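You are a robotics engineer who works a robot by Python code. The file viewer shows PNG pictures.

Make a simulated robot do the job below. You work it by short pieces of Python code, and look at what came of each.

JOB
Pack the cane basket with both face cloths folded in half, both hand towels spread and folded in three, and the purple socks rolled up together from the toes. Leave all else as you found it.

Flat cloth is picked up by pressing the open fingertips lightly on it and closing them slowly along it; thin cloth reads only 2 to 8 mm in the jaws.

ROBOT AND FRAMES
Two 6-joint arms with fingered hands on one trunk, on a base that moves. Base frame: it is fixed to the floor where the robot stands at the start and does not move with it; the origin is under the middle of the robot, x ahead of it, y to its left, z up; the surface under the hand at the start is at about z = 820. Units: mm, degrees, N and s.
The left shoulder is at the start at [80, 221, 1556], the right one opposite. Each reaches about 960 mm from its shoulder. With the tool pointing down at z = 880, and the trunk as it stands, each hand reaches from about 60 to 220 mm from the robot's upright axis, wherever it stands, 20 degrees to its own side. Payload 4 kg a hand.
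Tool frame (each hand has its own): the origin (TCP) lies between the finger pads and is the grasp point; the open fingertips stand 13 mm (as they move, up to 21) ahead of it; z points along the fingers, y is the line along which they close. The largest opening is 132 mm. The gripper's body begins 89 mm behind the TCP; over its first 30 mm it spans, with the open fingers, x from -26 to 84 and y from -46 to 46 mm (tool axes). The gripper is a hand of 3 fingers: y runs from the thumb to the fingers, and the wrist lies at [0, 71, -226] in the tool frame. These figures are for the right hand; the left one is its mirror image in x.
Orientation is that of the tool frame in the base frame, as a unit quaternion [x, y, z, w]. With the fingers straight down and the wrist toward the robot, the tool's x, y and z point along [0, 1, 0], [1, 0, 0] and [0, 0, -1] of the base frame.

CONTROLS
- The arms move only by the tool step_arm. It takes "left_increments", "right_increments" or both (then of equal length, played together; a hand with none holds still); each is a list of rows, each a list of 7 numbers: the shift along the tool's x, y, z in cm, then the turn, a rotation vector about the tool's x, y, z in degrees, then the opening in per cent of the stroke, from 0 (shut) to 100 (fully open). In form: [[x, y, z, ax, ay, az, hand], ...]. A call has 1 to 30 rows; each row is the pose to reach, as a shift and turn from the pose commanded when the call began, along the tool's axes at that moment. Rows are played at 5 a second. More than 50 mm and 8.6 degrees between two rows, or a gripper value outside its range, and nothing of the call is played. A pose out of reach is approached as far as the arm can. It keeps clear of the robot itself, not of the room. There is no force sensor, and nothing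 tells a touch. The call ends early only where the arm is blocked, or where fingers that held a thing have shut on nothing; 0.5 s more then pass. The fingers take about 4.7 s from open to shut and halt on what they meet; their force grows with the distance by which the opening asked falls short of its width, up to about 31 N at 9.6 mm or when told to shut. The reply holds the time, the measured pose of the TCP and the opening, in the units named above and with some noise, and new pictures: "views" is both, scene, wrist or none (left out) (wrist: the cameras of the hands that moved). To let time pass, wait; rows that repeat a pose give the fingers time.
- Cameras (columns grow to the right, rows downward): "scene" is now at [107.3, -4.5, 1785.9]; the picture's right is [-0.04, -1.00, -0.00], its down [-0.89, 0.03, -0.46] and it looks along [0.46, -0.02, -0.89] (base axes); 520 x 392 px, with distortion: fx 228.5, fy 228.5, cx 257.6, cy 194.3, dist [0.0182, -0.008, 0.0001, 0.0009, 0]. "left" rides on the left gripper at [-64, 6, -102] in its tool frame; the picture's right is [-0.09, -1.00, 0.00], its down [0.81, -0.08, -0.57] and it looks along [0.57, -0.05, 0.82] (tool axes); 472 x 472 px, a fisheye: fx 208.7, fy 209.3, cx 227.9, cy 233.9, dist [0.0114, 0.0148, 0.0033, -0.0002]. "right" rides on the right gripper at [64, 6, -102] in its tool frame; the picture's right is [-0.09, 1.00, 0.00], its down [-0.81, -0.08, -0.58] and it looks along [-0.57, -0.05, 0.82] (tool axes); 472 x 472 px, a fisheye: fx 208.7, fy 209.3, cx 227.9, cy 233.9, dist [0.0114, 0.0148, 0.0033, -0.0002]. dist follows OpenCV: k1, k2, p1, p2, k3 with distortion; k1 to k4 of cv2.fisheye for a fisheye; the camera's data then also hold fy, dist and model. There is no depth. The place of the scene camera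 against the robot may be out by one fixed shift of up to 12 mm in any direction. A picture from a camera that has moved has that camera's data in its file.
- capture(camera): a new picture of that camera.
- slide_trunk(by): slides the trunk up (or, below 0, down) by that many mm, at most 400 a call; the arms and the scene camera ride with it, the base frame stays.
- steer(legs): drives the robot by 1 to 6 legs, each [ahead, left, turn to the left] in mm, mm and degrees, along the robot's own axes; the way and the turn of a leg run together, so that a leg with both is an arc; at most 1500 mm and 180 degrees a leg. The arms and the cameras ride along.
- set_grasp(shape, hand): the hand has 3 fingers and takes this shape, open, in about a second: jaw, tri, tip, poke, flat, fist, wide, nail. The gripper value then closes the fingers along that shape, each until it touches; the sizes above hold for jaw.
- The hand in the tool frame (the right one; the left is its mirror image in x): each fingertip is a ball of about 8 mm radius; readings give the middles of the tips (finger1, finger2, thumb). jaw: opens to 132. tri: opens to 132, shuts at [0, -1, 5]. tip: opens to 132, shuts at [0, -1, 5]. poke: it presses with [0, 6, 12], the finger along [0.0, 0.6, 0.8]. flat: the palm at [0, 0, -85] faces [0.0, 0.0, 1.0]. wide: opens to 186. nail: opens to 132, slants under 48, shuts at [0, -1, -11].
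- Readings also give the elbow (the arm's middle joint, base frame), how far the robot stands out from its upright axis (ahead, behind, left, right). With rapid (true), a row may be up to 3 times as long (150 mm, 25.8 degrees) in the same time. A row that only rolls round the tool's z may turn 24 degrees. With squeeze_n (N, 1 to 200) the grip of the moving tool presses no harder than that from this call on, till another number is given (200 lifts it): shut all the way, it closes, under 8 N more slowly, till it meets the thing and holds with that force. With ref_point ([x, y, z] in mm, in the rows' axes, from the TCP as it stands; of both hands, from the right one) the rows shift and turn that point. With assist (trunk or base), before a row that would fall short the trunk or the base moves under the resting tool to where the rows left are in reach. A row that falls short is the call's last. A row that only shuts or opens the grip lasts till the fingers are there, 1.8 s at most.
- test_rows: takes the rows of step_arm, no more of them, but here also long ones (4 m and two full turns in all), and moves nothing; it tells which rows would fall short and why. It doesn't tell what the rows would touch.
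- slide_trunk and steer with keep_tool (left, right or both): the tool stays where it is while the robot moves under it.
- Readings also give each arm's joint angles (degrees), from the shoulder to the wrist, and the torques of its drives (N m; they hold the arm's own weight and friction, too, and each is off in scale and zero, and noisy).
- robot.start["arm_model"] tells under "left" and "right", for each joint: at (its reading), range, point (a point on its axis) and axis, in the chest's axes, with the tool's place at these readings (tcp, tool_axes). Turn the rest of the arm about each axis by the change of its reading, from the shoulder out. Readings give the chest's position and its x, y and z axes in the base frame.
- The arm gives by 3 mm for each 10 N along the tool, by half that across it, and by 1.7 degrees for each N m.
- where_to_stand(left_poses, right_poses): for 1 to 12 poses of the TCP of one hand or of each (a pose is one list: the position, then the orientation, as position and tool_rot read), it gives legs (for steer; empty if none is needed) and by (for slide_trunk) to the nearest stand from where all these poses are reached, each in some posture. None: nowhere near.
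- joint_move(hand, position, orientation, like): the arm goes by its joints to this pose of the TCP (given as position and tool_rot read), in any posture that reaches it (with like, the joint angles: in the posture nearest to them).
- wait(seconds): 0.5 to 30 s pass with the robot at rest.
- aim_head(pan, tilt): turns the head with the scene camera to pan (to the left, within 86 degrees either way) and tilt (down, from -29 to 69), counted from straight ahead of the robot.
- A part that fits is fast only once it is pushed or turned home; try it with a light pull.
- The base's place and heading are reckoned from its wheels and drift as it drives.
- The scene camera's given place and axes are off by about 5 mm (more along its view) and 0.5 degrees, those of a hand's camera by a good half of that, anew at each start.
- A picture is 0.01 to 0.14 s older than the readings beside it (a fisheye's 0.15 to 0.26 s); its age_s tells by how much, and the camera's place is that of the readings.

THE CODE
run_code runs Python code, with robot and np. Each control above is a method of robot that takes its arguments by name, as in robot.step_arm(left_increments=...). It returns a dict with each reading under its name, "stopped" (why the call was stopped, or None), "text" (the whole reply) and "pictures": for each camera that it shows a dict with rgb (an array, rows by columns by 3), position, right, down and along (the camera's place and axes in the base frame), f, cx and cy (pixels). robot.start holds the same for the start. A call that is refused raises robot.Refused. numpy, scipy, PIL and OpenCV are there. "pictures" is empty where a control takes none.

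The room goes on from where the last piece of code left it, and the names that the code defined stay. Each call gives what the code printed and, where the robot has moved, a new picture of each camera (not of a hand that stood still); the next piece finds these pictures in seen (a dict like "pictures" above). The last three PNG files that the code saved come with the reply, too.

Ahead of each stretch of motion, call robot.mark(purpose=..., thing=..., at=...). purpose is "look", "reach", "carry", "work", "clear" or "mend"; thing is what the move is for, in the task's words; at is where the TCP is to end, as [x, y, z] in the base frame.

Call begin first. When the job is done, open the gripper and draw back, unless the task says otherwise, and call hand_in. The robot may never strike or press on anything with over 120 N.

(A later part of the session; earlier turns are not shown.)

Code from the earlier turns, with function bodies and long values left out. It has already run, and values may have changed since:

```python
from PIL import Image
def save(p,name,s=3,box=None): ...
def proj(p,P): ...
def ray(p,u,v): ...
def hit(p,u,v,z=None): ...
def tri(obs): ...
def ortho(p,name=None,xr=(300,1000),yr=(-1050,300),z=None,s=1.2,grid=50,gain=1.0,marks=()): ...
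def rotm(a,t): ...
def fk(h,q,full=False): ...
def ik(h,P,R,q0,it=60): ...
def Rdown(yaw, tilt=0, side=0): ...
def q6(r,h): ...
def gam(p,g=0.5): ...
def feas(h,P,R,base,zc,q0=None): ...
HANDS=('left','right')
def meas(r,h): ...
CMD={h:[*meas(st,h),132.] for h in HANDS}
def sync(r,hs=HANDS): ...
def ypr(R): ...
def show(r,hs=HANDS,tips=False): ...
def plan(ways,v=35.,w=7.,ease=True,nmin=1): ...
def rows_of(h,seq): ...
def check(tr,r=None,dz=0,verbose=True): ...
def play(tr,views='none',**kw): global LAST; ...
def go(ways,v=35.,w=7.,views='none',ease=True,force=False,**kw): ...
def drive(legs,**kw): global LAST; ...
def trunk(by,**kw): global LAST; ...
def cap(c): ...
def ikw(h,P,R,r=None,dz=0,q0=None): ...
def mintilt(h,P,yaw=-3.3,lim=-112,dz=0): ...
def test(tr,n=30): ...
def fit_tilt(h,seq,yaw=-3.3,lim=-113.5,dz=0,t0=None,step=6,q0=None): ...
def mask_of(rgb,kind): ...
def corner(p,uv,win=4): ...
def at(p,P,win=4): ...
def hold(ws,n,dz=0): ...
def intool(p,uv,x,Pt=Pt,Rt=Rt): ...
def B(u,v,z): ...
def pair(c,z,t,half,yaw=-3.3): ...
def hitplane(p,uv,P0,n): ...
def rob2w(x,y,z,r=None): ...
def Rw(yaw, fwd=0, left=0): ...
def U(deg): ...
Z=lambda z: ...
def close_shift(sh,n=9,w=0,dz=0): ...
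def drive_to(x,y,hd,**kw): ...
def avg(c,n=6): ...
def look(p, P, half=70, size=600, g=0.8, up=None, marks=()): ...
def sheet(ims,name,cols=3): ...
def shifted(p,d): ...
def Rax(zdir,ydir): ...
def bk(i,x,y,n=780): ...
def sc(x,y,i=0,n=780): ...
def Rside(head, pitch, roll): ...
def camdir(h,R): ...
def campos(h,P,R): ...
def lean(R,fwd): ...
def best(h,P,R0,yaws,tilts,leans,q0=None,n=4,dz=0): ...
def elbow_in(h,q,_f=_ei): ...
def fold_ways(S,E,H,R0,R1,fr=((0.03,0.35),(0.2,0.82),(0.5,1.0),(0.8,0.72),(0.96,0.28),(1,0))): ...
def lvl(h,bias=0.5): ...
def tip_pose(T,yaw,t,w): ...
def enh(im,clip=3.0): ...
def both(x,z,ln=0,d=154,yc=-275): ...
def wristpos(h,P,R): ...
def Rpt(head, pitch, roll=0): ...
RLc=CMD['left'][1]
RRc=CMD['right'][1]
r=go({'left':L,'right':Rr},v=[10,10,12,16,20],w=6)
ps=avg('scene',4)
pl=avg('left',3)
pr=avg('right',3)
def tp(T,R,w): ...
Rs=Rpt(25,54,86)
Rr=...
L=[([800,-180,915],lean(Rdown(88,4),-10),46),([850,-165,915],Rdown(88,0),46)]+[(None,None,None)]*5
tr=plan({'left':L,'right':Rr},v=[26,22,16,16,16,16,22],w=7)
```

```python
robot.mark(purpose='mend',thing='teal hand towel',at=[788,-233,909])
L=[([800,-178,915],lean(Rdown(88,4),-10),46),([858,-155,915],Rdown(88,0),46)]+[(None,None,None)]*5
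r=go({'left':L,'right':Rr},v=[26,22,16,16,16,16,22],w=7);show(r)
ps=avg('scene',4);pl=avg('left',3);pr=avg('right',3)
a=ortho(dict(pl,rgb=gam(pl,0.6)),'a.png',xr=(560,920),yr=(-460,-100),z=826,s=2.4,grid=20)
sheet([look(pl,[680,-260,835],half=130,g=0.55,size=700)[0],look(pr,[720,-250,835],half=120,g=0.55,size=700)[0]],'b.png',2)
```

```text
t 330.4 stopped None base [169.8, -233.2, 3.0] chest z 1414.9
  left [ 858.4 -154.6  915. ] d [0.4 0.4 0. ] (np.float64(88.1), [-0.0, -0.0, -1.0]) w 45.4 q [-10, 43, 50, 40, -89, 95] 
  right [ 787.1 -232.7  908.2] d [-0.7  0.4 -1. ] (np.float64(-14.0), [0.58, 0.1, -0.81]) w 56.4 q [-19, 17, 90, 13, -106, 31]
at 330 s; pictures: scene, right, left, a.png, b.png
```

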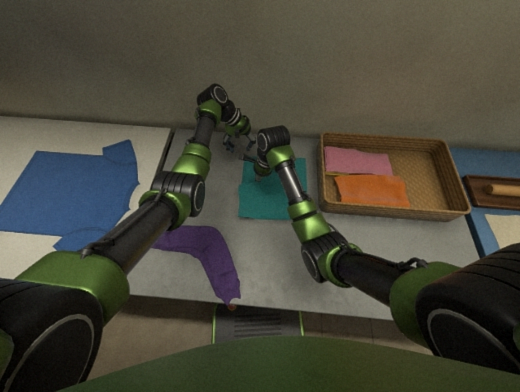

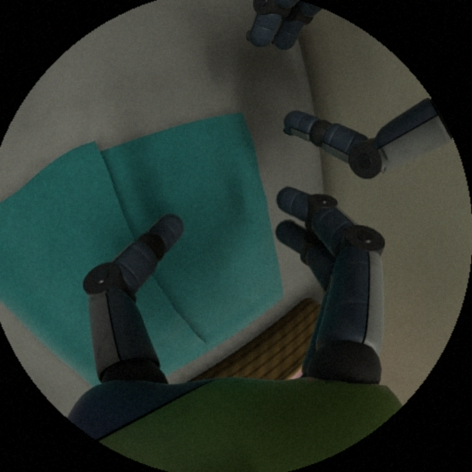

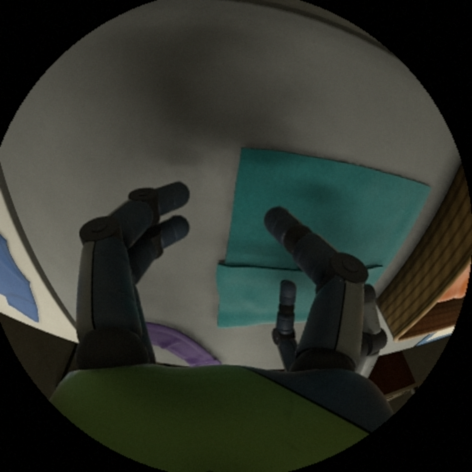

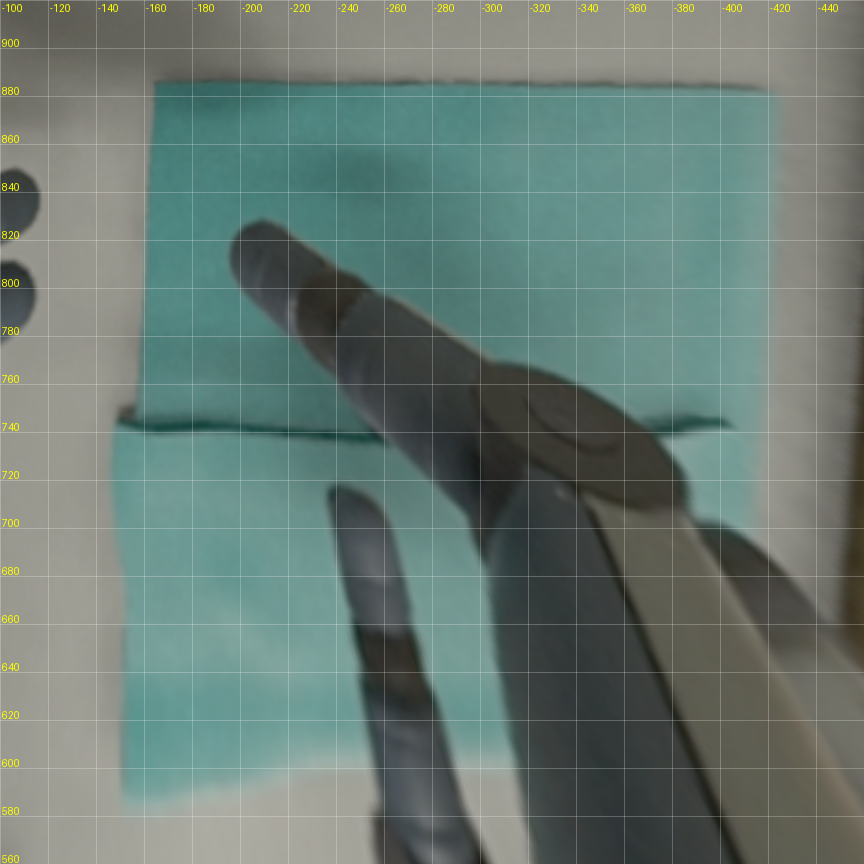

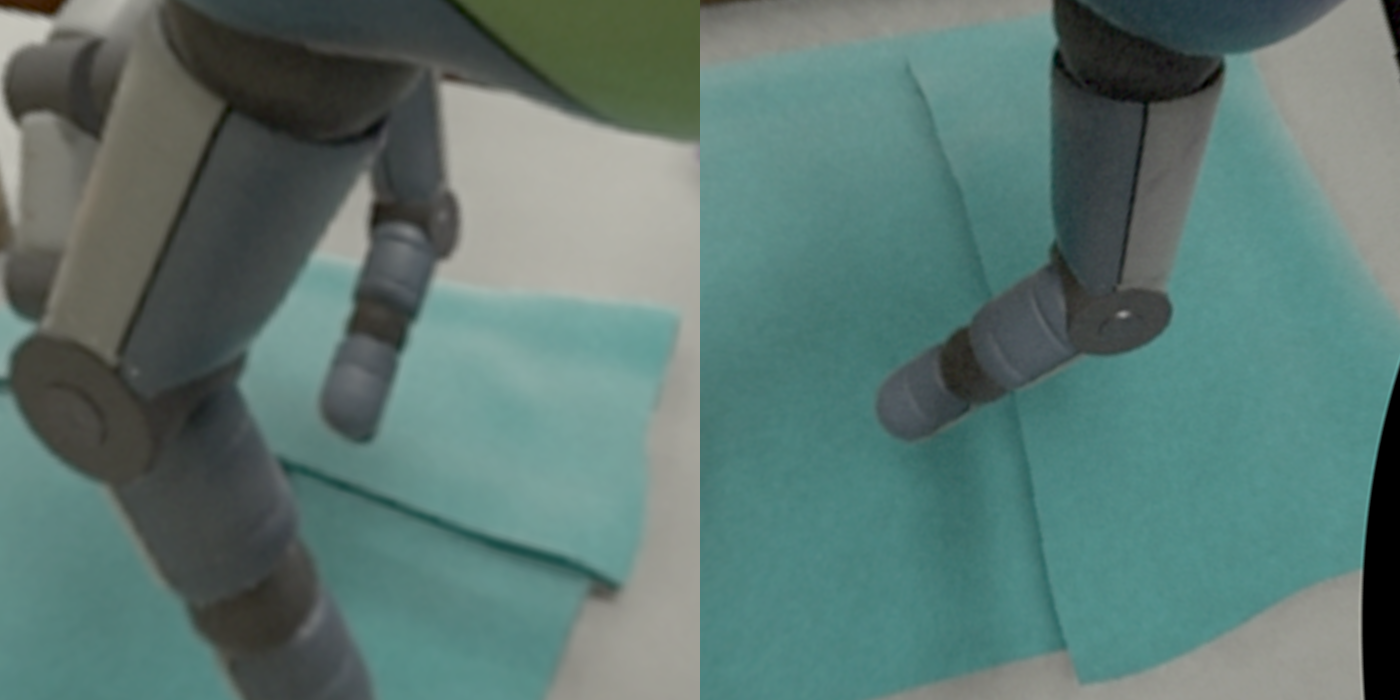

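```python
robot.mark(purpose='reach',thing='teal hand towel',at=[859,-294,833])
ways={'left':[([859,-170,905],Rdown(88,0),46),([860,-200,882],Rdown(88,0),46),([860,-208,858],Rdown(88,-1),46)],
      'right':[([815,-310,915],Rpt(4,66,36),52),([852,-368,890],Rpt(0,84,6),47),([858,-379,858],Rdown(-92,-1),46)]}
tr=plan(ways,v=[28,24,16],w=8);check(tr)
r=go(ways,v=[28,24,16],w=8);show(r,tips=True)
ims=[]
for h,yr in (('left',(-290,-130)),('right',(-460,-300))):
    p=avg(h,4);P=CMD[h][0].copy();P[2]=833;tps=[P+CMD[h][1]@np.array(f) for f in r[h+'_fingertips']]
    ortho(dict(p,rgb=gam(p,0.6)),h+'.png',xr=(780,920),yr=yr,z=824.5,s=4.5,grid=20,marks=tps);ims.append(np.array(Image.open(h+'.png')));print(h,lvl(h))
Image.fromarray(np.hstack(ims)).save('a.png')
import os
for h in HANDS: os.remove(h+'.png')
```

```text
left rows 14 maxerr 0 at 9 qmin [-15, 44, 18, 40, -88, 86] qmax [-10, 54, 48, 41, -70, 95] maxdq 6.0
right rows 14 maxerr 0 at 13 qmin [-17, 18, 50, 15, -106, 34] qmax [3, 37, 89, 40, -86, 90] maxdq 6.0
t 334.7 stopped None base [169.8, -233.2, 3.0] chest z 1414.9
  left [ 860.7 -208.4  858. ] d [ 0.7 -0.4  0. ] (np.float64(88.1), [-0.0, 0.02, -1.0]) w 45.4 q [-15, 50, 26, 40, -73, 89] [[-12.1, 31.6, 5.2], [12.5, 30.8, 4.7], [0.3, -32.4, 4.7]]
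  right [ 857.1 -379.3  856.8] d [-0.9 -0.3 -1.2] (np.float64(-92.1), [-0.0, -0.02, -1.0]) w 46.7 q [2, 36, 53, 39, -87, 91] [[12.0, 31.1, 5.2], [-12.1, 31.5, 4.6], [-0.7, -31.7, 4.0]]
left (np.float64(-0.6756264604619191), np.float64(12.825))
right (np.float64(-1.2730300200567115), np.float64(12.45))
at 335 s; pictures: scene, right, left, a.png
```

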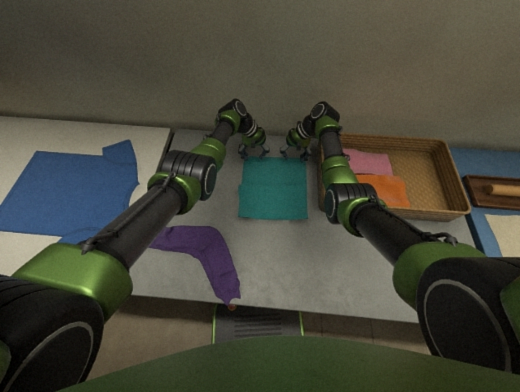

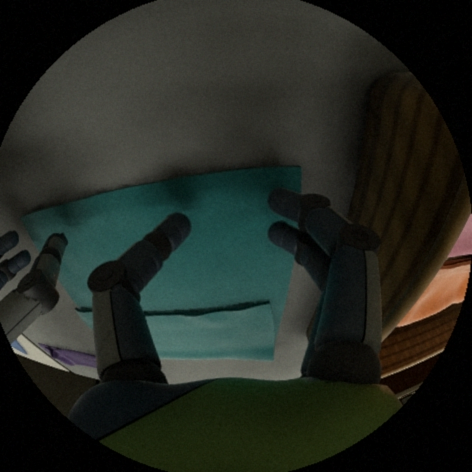

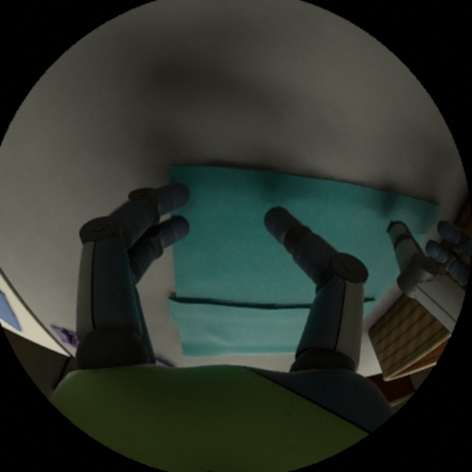

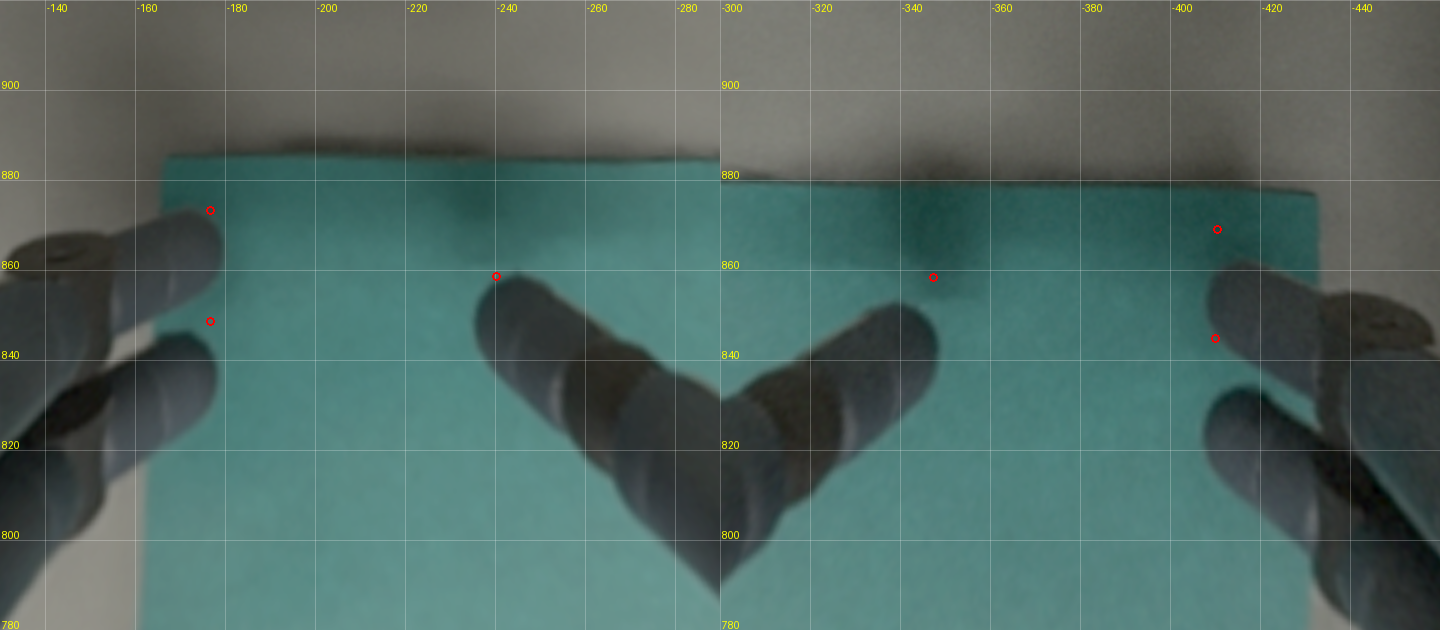

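```python
PL=np.array([858,-210,833.7]);PR=np.array([853,-386,833.3]);RL=Rdown(88,-0.7);RR=Rdown(-92,-1.2)
tr=plan({'left':[(PL+Z(10),RL,46),(PL,RL,46)],'right':[(PR+Z(10),RR,46),(PR,RR,46)]},v=[12,7])
for k in range(1,13):
    f=k/12;s=min(f*46/2,17)
    tr['left'].append((PL+U(-92)*s,RL,46*(1-f)));tr['right'].append((PR+U(88)*s,RR,46*(1-f)))
check(tr);print(test(tr)[:400])
for th in (50,65,75):
    print(th,ikw('left',np.array([684,-220,860.]),lean(Rdown(88,0),th)),ikw('right',np.array([680,-362,860.]),lean(Rdown(-92,0),th)))
```

```text
left rows 17 maxerr 35 at 3 qmin [-16, 50, 15, 41, -70, 84] qmax [-15, 55, 22, 42, -68, 88] maxdq 11.0
right rows 17 maxerr 0 at 0 qmin [1, 36, 46, 39, -86, 87] qmax [3, 37, 50, 39, -82, 90] maxdq 2.0
left hand would fall short: row 4, 5, 6, 7, 8, 9, 10, 11, 12, 13, 14, 15, 16, 17 (row 4: the arm is stretched; short by 6.0 mm and 0.0 degrees; the last pose is in reach with the trunk moved by -150.0 mm; with assist the robot looks for a place from which the rows are in reach)
left fingertips at the last pose, as now bent (base frame): [[871.0, -197.0, 829.0], [847.0, -196.0, 829.0], [857.0, -259
50 (array([-29.86610892, -10.79936614, 101.70546766,  30.95376882,
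       -37.52475366,  80.41293653]), np.float64(0.0020350040357964227)) (array([ -1.10364354, -20.2332118 , 108.72833524,  52.60887871,
       -48.89233435,  55.07006763]), np.float64(0.006789634612729604))
65 (array([-32.82496952, -13.77157557,  95.96237819,  44.83545689,
       -17.80474895,  57.17654636]), np.float64(0.007528185258421145)) (array([ -1.69510696, -23.18747637, 102.23207972,  75.20354878,
       -37.12824494,  23.23530734]), np.float64(0.030168949951185933))
75 (array([-34.26849337, -13.83408354,  89.58536551,  97.96482071,
        -9.70094115,  -2.00989302]), np.float64(0.02320336396700808)) (array([ -1.99824101, -23.0686109 ,  95.55564368,  97.10652052,
       -35.46835779,  -4.67641019]), np.float64(0.260188801656827))
at 335 s; pictures: scene
```

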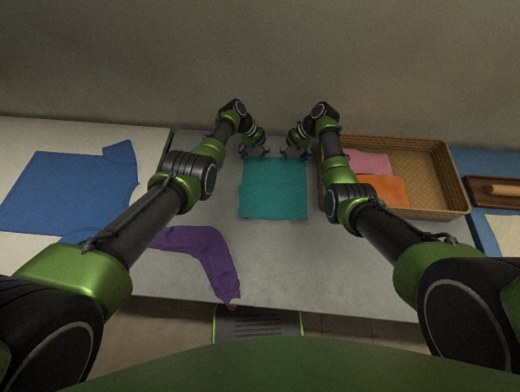

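```python
r=trunk(-50,keep_tool='both');show(r)
tr=plan({'left':[(PL+Z(10),RL,46),(PL,RL,46)],'right':[(PR+Z(10),RR,46),(PR,RR,46)]},v=[12,7])
for k in range(1,13):
    f=k/12;s=min(f*46/2,17)
    tr['left'].append((PL+U(-92)*s,RL,46*(1-f)));tr['right'].append((PR+U(88)*s,RR,46*(1-f)))
assert check(tr)
r=play(tr);show(r,tips=True)
pl=avg('left',3);pr=avg('right',3)
sheet([look(pl,CMD['left'][0],half=70,g=0.55)[0],look(pr,CMD['right'][0],half=70,g=0.55)[0]],'a.png',2)
```

```text
t 336.4 stopped None base [169.8, -233.2, 3.0] chest z 1365.3
  left [ 859.5 -208.   859.2] d [0. 0. 0.] (np.float64(88.1), [-0.0, 0.02, -1.0]) w 45.4 q [-15, 45, 44, 39, -83, 97] 
  right [ 857.7 -378.9  857.4] d [0. 0. 0.] (np.float64(-92.1), [-0.0, -0.02, -1.0]) w 46.7 q [2, 35, 62, 39, -94, 97] 
left rows 17 maxerr 0 at 2 qmin [-16, 47, 32, 39, -82, 93] qmax [-15, 49, 40, 40, -76, 96] maxdq 4.0
right rows 17 maxerr 0 at 0 qmin [1, 35, 57, 39, -93, 93] qmax [3, 36, 60, 39, -90, 95] maxdq 2.0
t 340.5 stopped None base [169.8, -233.2, 3.0] chest z 1365.3
  left [ 857.6 -226.6  834.4] d [0.2 0.4 0.7] (np.float64(87.9), [0.0, 0.01, -1.0]) w 12.2 q [-16, 47, 36, 39, -78, 95] [[-11.2, 10.2, 3.1], [12.3, 8.6, 2.7], [0.3, -8.2, 0.5]]
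  right [ 854.  -369.9  835.7] d [ 0.4 -0.9  2.4] (np.float64(-92.1), [0.0, -0.02, -1.0]) w 13.9 q [1, 35, 59, 39, -91, 95] [[12.6, 10.5, 3.0], [-11.8, 10.3, 3.0], [0.3, -6.7, 0.3]]
at 341 s; pictures: scene, right, left, a.png
```

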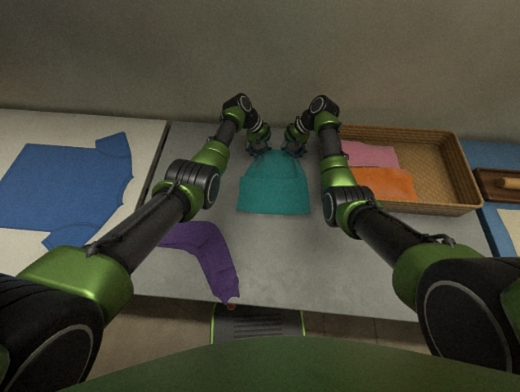

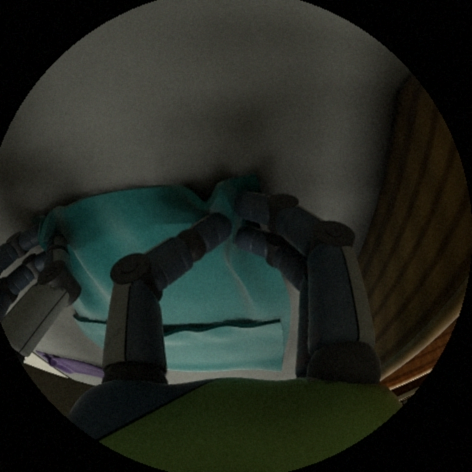

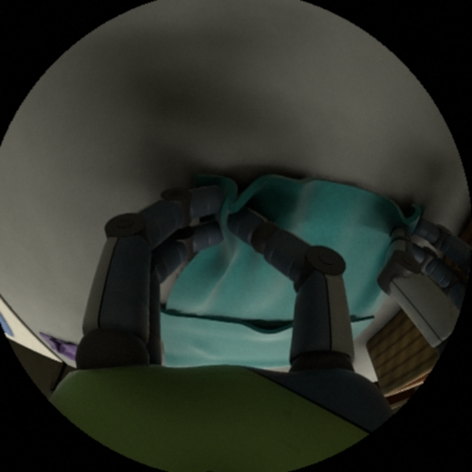

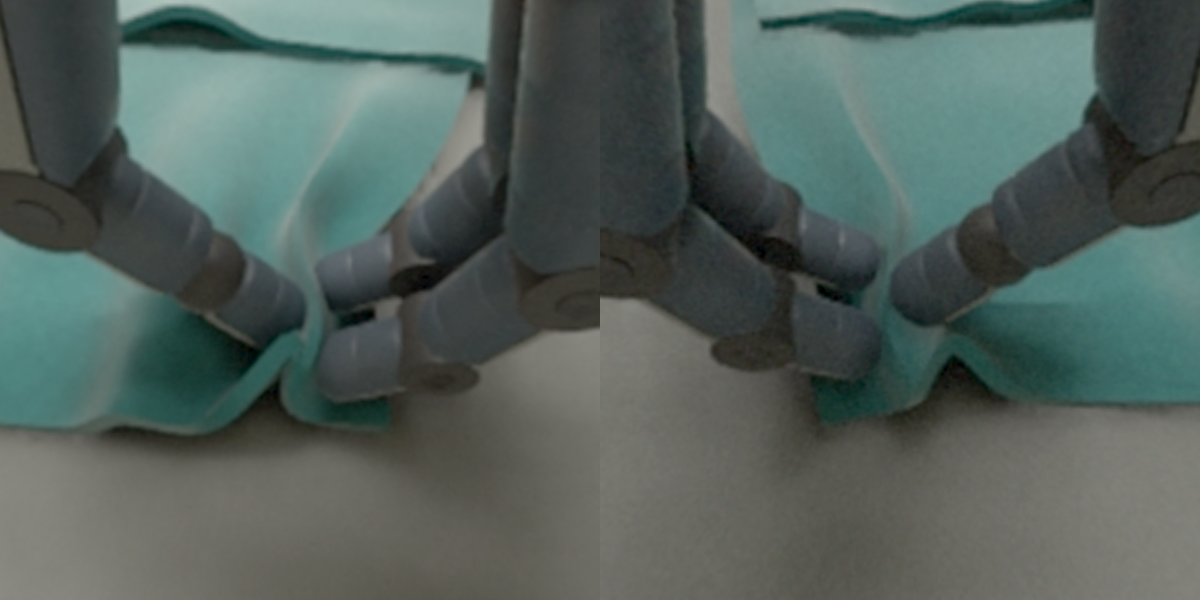

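```python
robot.mark(purpose='work',thing='teal hand towel',at=[684,-289,860])
prof=[(-4,860,6,3),(-32,896,20,5),(-88,912,36,5),(-146,894,52,5),(-171,862,60,5)]
L=[([857+dx,-227+sp-dx*0.052,z],lean(Rdown(88,0),th)) for dx,z,th,sp in prof]
Rr=[([853+dx,-369-sp-dx*0.052,z],lean(Rdown(-92,0),th)) for dx,z,th,sp in prof]
tr=plan({'left':L,'right':Rr},v=[14,20,22,20,15],w=6);check(tr)
r=go({'left':L,'right':Rr},v=[14,20,22,20,15],w=6);show(r)
ps=avg('scene',4);pl=avg('left',3);pr=avg('right',3)
a=ortho(shifted(dict(ps,rgb=gam(ps,0.7)),[-7,-5,0]),'a.png',xr=(500,920),yr=(-500,-100),z=835,s=2,grid=50)
sheet([look(pl,[700,-250,845],half=110,g=0.55,size=700)[0],look(pr,[700,-330,845],half=110,g=0.55,size=700)[0]],'b.png',2)
```

```text
left rows 15 maxerr 0 at 3 qmin [-30, -14, 37, 27, -81, 76] qmax [-16, 47, 112, 39, -32, 99] maxdq 12.0
right rows 15 maxerr 0 at 0 qmin [-1, -24, 60, 39, -91, 46] qmax [2, 35, 119, 58, -45, 95] maxdq 10.0
t 344.9 stopped None base [169.8, -233.2, 3.0] chest z 1365.3
  left [ 686.8 -213.1  859.9] d [ 0.8  0.  -2.1] (np.float64(88.9), [0.87, -0.0, -0.5]) w 11.7 q [-30, -14, 108, 31, -31, 75] 
  right [ 681.5 -365.6  862. ] d [-0.5 -0.5  0. ] (np.float64(-90.9), [0.87, -0.0, -0.5]) w 13.5 q [-1, -24, 115, 58, -45, 46]
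at 346 s; pictures: scene, right, left, a.png, b.png
```

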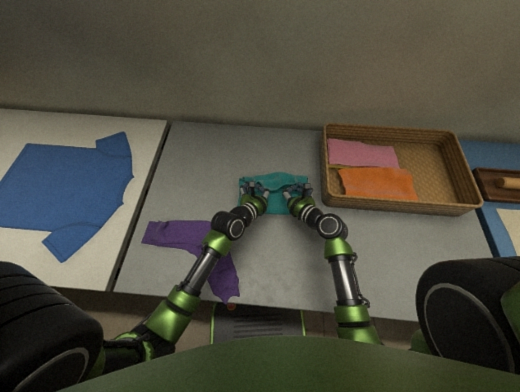

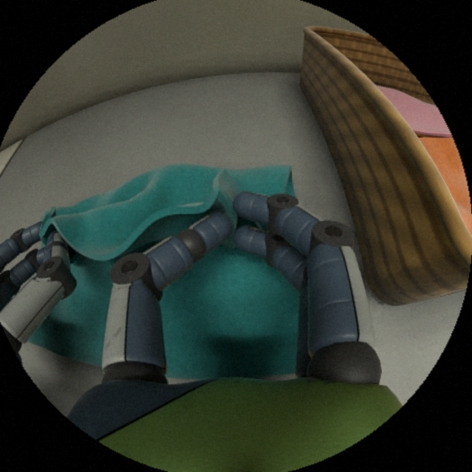

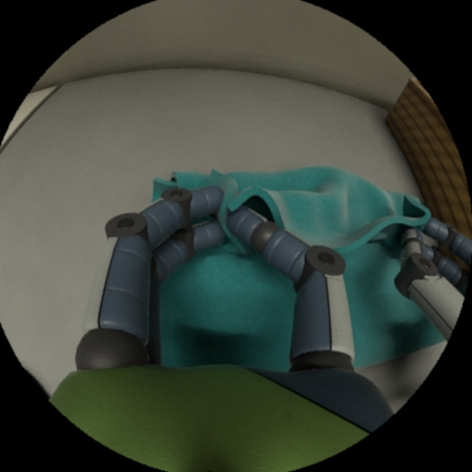

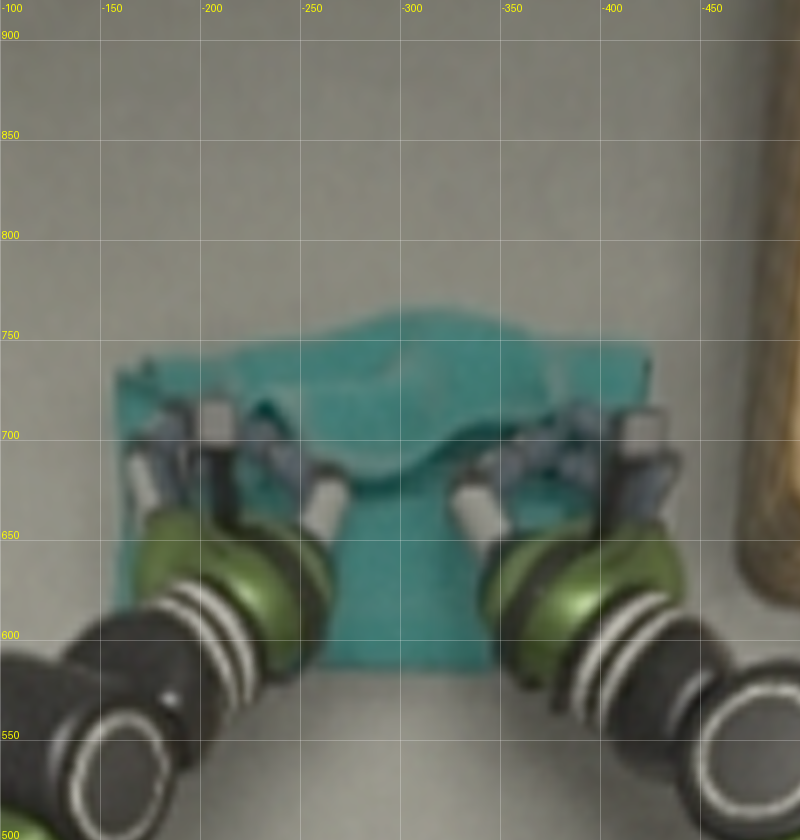

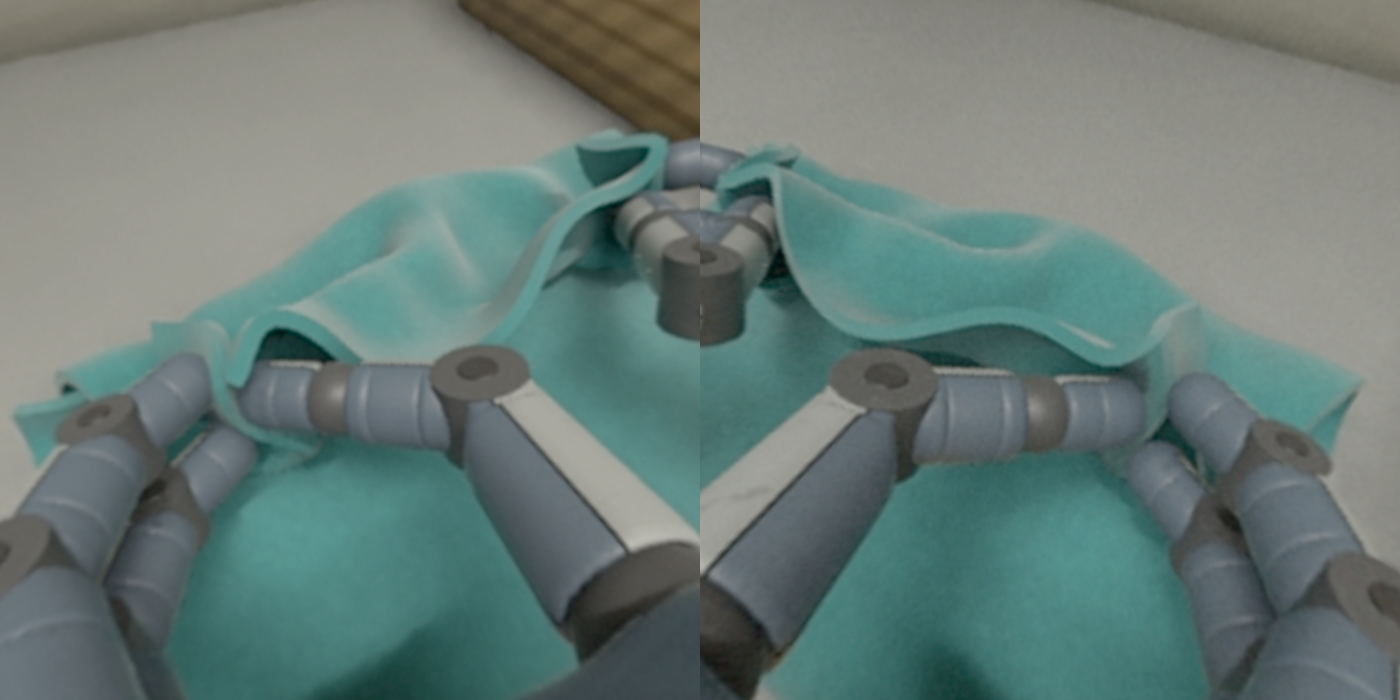

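```python
PLc,RLc,_=CMD['left'];PRc,RRc,_=CMD['right']
r=go({'left':[(PLc+[-8,14,2],RLc)],'right':[(PRc+[-8,-15,2],RRc)]},v=8);show(r)
ps=avg('scene',4);pl=avg('left',3);pr=avg('right',3)
a=ortho(shifted(dict(ps,rgb=gam(ps,0.7)),[-7,-5,0]),'a.png',xr=(500,920),yr=(-500,-100),z=835,s=2,grid=50)
sheet([look(pl,[700,-250,845],half=110,g=0.55,size=700)[0],look(pr,[700,-330,845],half=110,g=0.55,size=700)[0]],'b.png',2)
```

```text
t 351.7 stopped None base [169.8, -233.2, 3.0] chest z 1365.3
  left [ 679.4 -199.9  861.9] d [ 1.4 -0.8 -2.1] (np.float64(88.9), [0.87, -0.0, -0.5]) w 11.6 q [-29, -16, 110, 34, -32, 72] 
  right [ 673.9 -379.7  863.9] d [-0.1  0.4 -0.1] (np.float64(-90.8), [0.87, 0.0, -0.5]) w 13.4 q [3, -25, 116, 60, -48, 43]
at 352 s; pictures: scene, right, left, a.png, b.png
```

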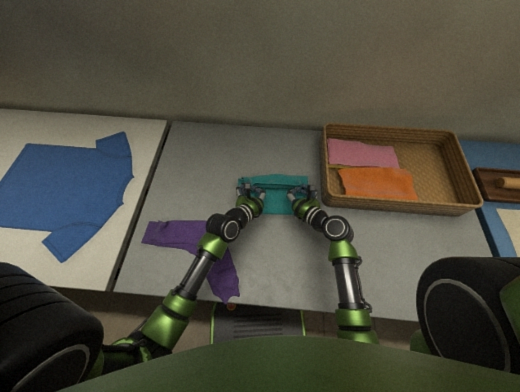

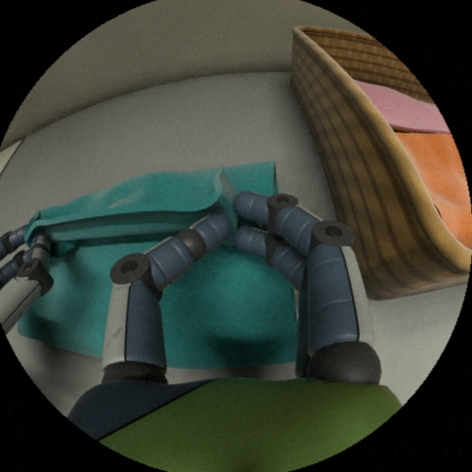

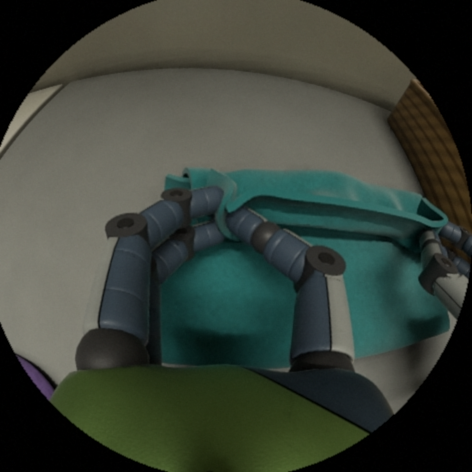

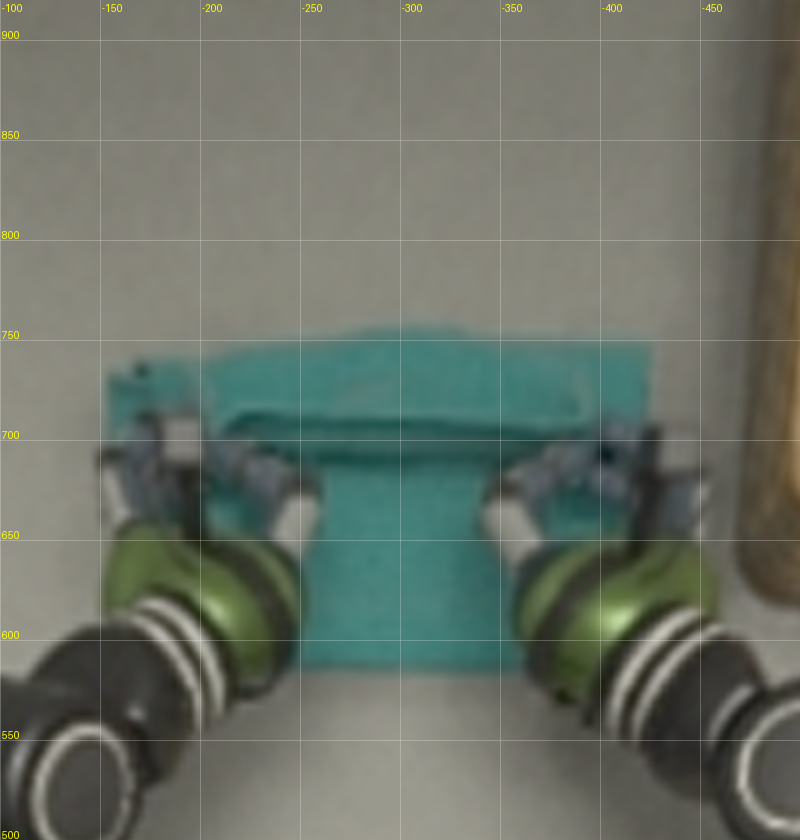

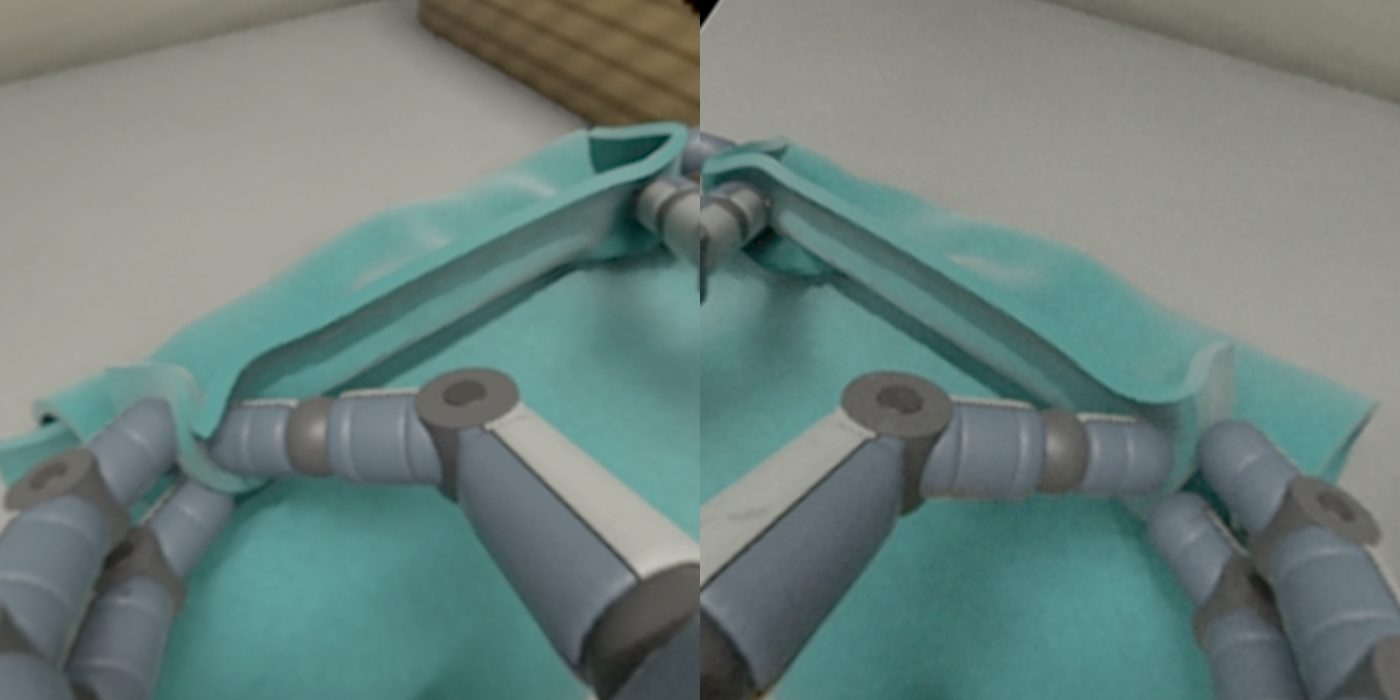

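```python
robot.mark(purpose='clear',thing='teal hand towel',at=[590,-290,905])
PLc,RLc,_=CMD['left'];PRc,RRc,_=CMD['right']
L=[(PLc+[-3,2,0],RLc,16),(PLc+[-16,6,0],RLc,32),(PLc+[-55,8,4],lean(Rdown(88,0),56),38),(PLc+[-80,14,42],lean(Rdown(88,3),40),46)]
Rr=[(PRc+[-3,-2,0],RRc,16),(PRc+[-16,-6,0],RRc,32),(PRc+[-55,-6,4],lean(Rdown(-92,0),56),38),(PRc+[-80,-4,42],lean(Rdown(-92,3),40),46)]
r=go({'left':L,'right':Rr},v=[8,10,16,20],w=7);show(r)
ps=avg('scene',4);pl=avg('left',3);pr=avg('right',3)
a=ortho(shifted(dict(ps,rgb=gam(ps,0.7)),[-7,-5,0]),'a.png',xr=(500,920),yr=(-500,-100),z=835,s=2,grid=50)
sheet([look(pl,[680,-240,840],half=130,g=0.55,size=700)[0],look(pr,[680,-340,840],half=130,g=0.55,size=700)[0]],'b.png',2)
```

```text
t 355.0 stopped None base [169.8, -233.2, 3.0] chest z 1365.3
  left [ 598.6 -185.6  903.7] d [ 0.6 -0.5 -2.3] (np.float64(86.3), [0.64, -0.05, -0.77]) w 43.9 q [-26, -21, 129, 31, -62, 92] 
  right [ 593.6 -384.6  906.3] d [-0.4 -0.5  0.3] (np.float64(-89.8), [0.64, 0.05, -0.76]) w 45.9 q [8, -29, 135, 49, -74, 71]
at 355 s; pictures: scene, right, left, a.png, b.png
```

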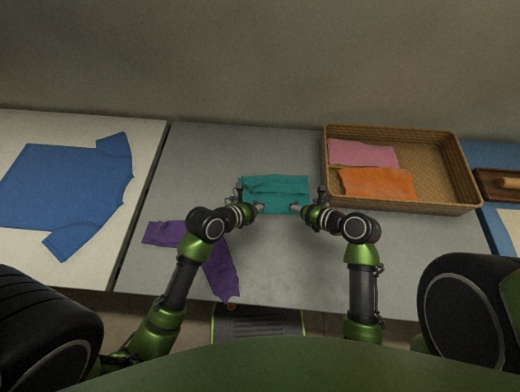

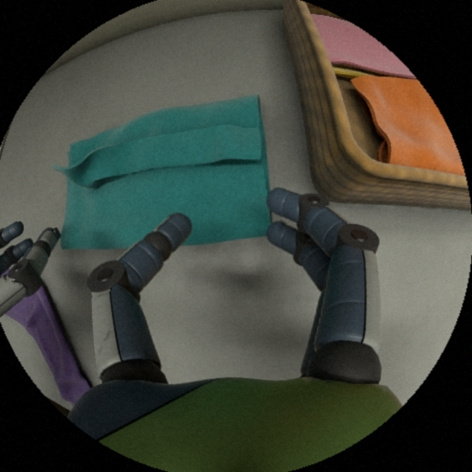

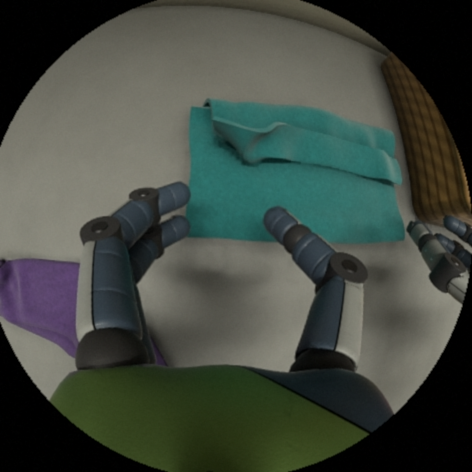

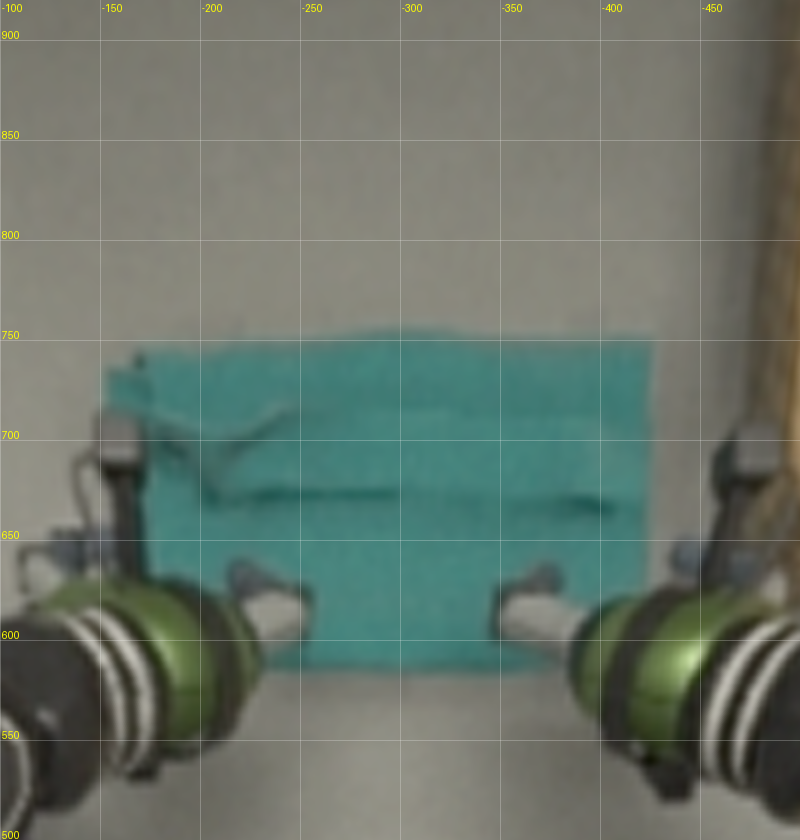

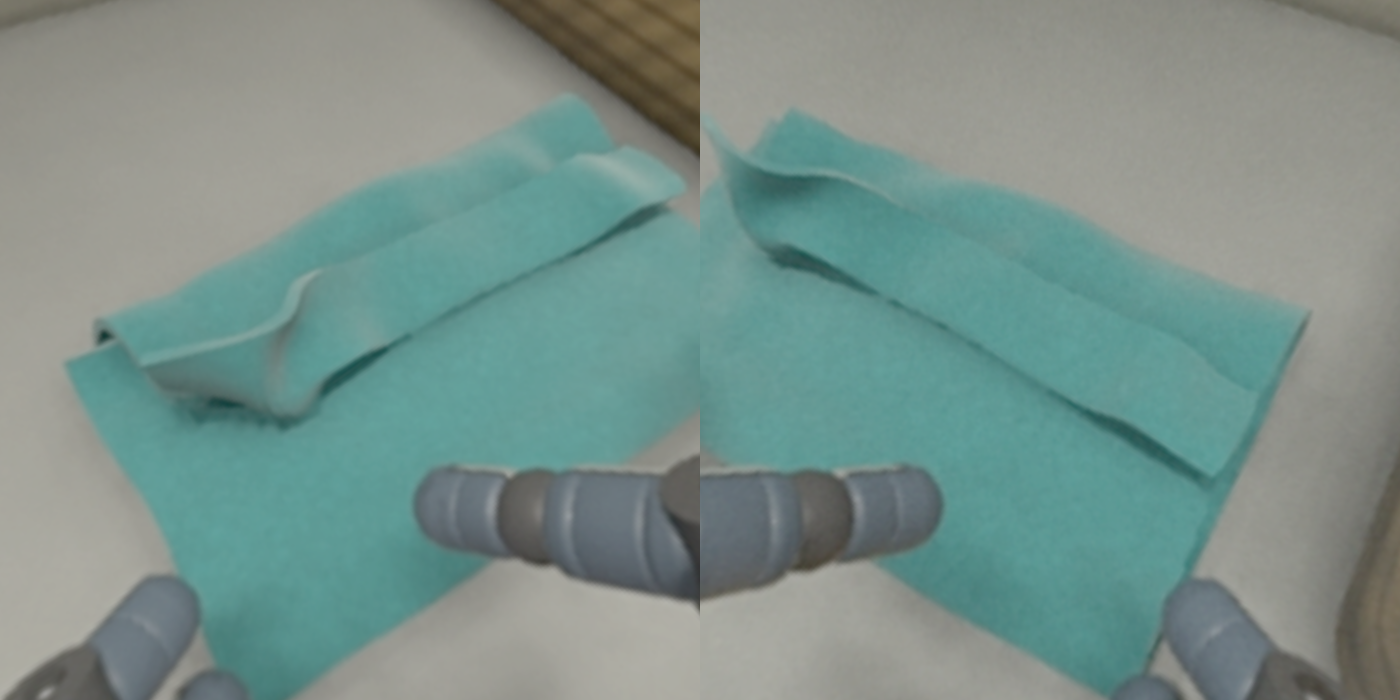

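```python
_,bl=look(pl,[680,-240,840],half=130,g=0.55,size=700);_,br=look(pr,[680,-340,840],half=130,g=0.55,size=700)
for nm,l,rr in (('left corner',(142,362),(2,118)),('right corner',(632,148),(556,392)),('right Uturn',(685,188),(516,476)),('far fold R',(572,95),(611,312)),('far fold L',(103,319),(93,109)),('kink',(290,418),(70,250)),('crest',(315,272),(130,178))):
    print(nm,*[np.round(x,1) for x in tri([bl(*l),br(*rr)])])
def fp(T,R,w): return (np.array(T,float)-R@np.array([0,(w/2+8.5),4.8]),R,w)   # pose from the middle of the two fingertips
Rz=lean(Rdown(88,35),12)
L=[fp([660,-120,905],lean(Rdown(88,20),26),66),fp([712,-140,868],Rz,80),fp([708,-172,848],Rz,80),fp([688,-220,847],Rz,80),fp([676,-295,847],Rz,80),fp([668,-355,847],Rz,80),fp([640,-378,852],Rz,80),fp([615,-340,890],lean(Rdown(88,25),12),70)]
Rr=[([560,-460,950],lean(Rdown(-98,8),30),50),([545,-505,965],lean(Rdown(-102,8),26),52)]+[(None,None,None)]*6
tr=plan({'left':L,'right':Rr},v=[26,22,14,14,18,18,16,22],w=7);check(tr);print(test(tr)[:200])
```

```text
left corner [ 689.3 -174.1  875.4] [1.9 1.9]
right corner [ 698.9 -412.5  842.3] [0.3 0.3]
right Uturn [ 665.6 -411.6  841.2] [1.6 1.6]
far fold R [ 744.1 -419.4  841.5] [0.2 0.2]
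far fold L [ 733.5 -169.2  850. ] [1.4 1.4]
kink [ 669.3 -208.2  834.2] [1.4 1.4]
crest [ 692.9 -236.3  870. ] [2.9 2.9]
left rows 27 maxerr 0 at 13 qmin [-35, -19, 89, 36, -94, 87] qmax [-1, 10, 129, 75, -63, 113] maxdq 9.0
right rows 27 maxerr 0 at 2 qmin [12, -28, 135, 50, -115, 71] qmax [44, -17, 140, 66, -79, 84] maxdq 9.0
right hand would fall short: row 2, 3, 4, 5, 6, 7, 8, 9, 10, 11, 12, 13, 14, 15, 16, 17, 18, 19, 20, 21, 22, 23, 24, 25, 26, 27 (row 2: the arm would meet the robot's body; short by 17.0 mm and 2.0 de
at 355 s; pictures: scene
```

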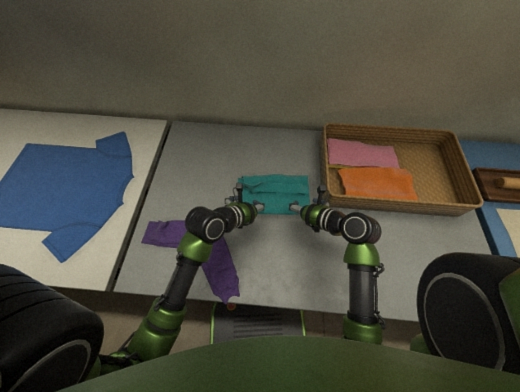

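```python
L=[fp([662,-125,905],lean(Rdown(88,20),26),66),fp([712,-140,868],Rz,80),fp([708,-172,851],Rz,80),fp([690,-220,847.5],Rz,80),fp([678,-295,846.5],Rz,80),fp([670,-355,846.5],Rz,80),fp([640,-378,851],Rz,80),fp([615,-335,890],lean(Rdown(88,25),12),70)]
Rr=[([640,-440,965],lean(Rdown(-100,8),26),50),([700,-560,985],lean(Rdown(-114,8),16),52)]+[(None,None,None)]*6
tr=plan({'left':L,'right':Rr},v=[28,26,14,14,18,18,16,22],w=7);ok=check(tr);t=test(tr);print(t[:200])
assert ok and 'every row' in t
robot.mark(purpose='mend',thing='teal hand towel',at=np.round(L[-1][0]).tolist())
r=play(tr);show(r)
ps=avg('scene',4);pl=avg('left',3);pr=avg('right',3)
sheet([look(pl,[670,-290,840],half=160,g=0.55,size=800,up=[1,0,0])[0],look(pr,[670,-290,840],half=160,g=0.55,size=800)[0]],'b.png',2)
```

```text
left rows 30 maxerr 0 at 23 qmin [-35, -18, 88, 35, -94, 87] qmax [-1, 11, 129, 75, -63, 112] maxdq 8.0
right rows 30 maxerr 0 at 9 qmin [10, -26, 116, 49, -107, 74] qmax [33, 10, 135, 60, -79, 106] maxdq 7.0
every row is in reach
left fingertips at the last pose, as now bent (base frame): [[626.0, -348.0, 896.0], [602.0, -346.0, 890.0], [606.0, -403.0, 919.0]]
right fingertips at the last pose, as now ben
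t 362.2 stopped None base [169.8, -233.2, 3.0] chest z 1365.3
  left [ 610.1 -372.4  909.6] d [ 1.1 -0.  -2.4] (np.float64(82.4), [0.18, -0.42, -0.89]) w 69.2 q [-34, 4, 107, 52, -71, 112] 
  right [ 700.1 -560.9  984.1] d [ 0.1 -0.9 -0.9] (np.float64(-111.0), [0.32, 0.13, -0.94]) w 51.6 q [34, 10, 118, 60, -107, 106]
at 362 s; pictures: scene, right, left, b.png
```

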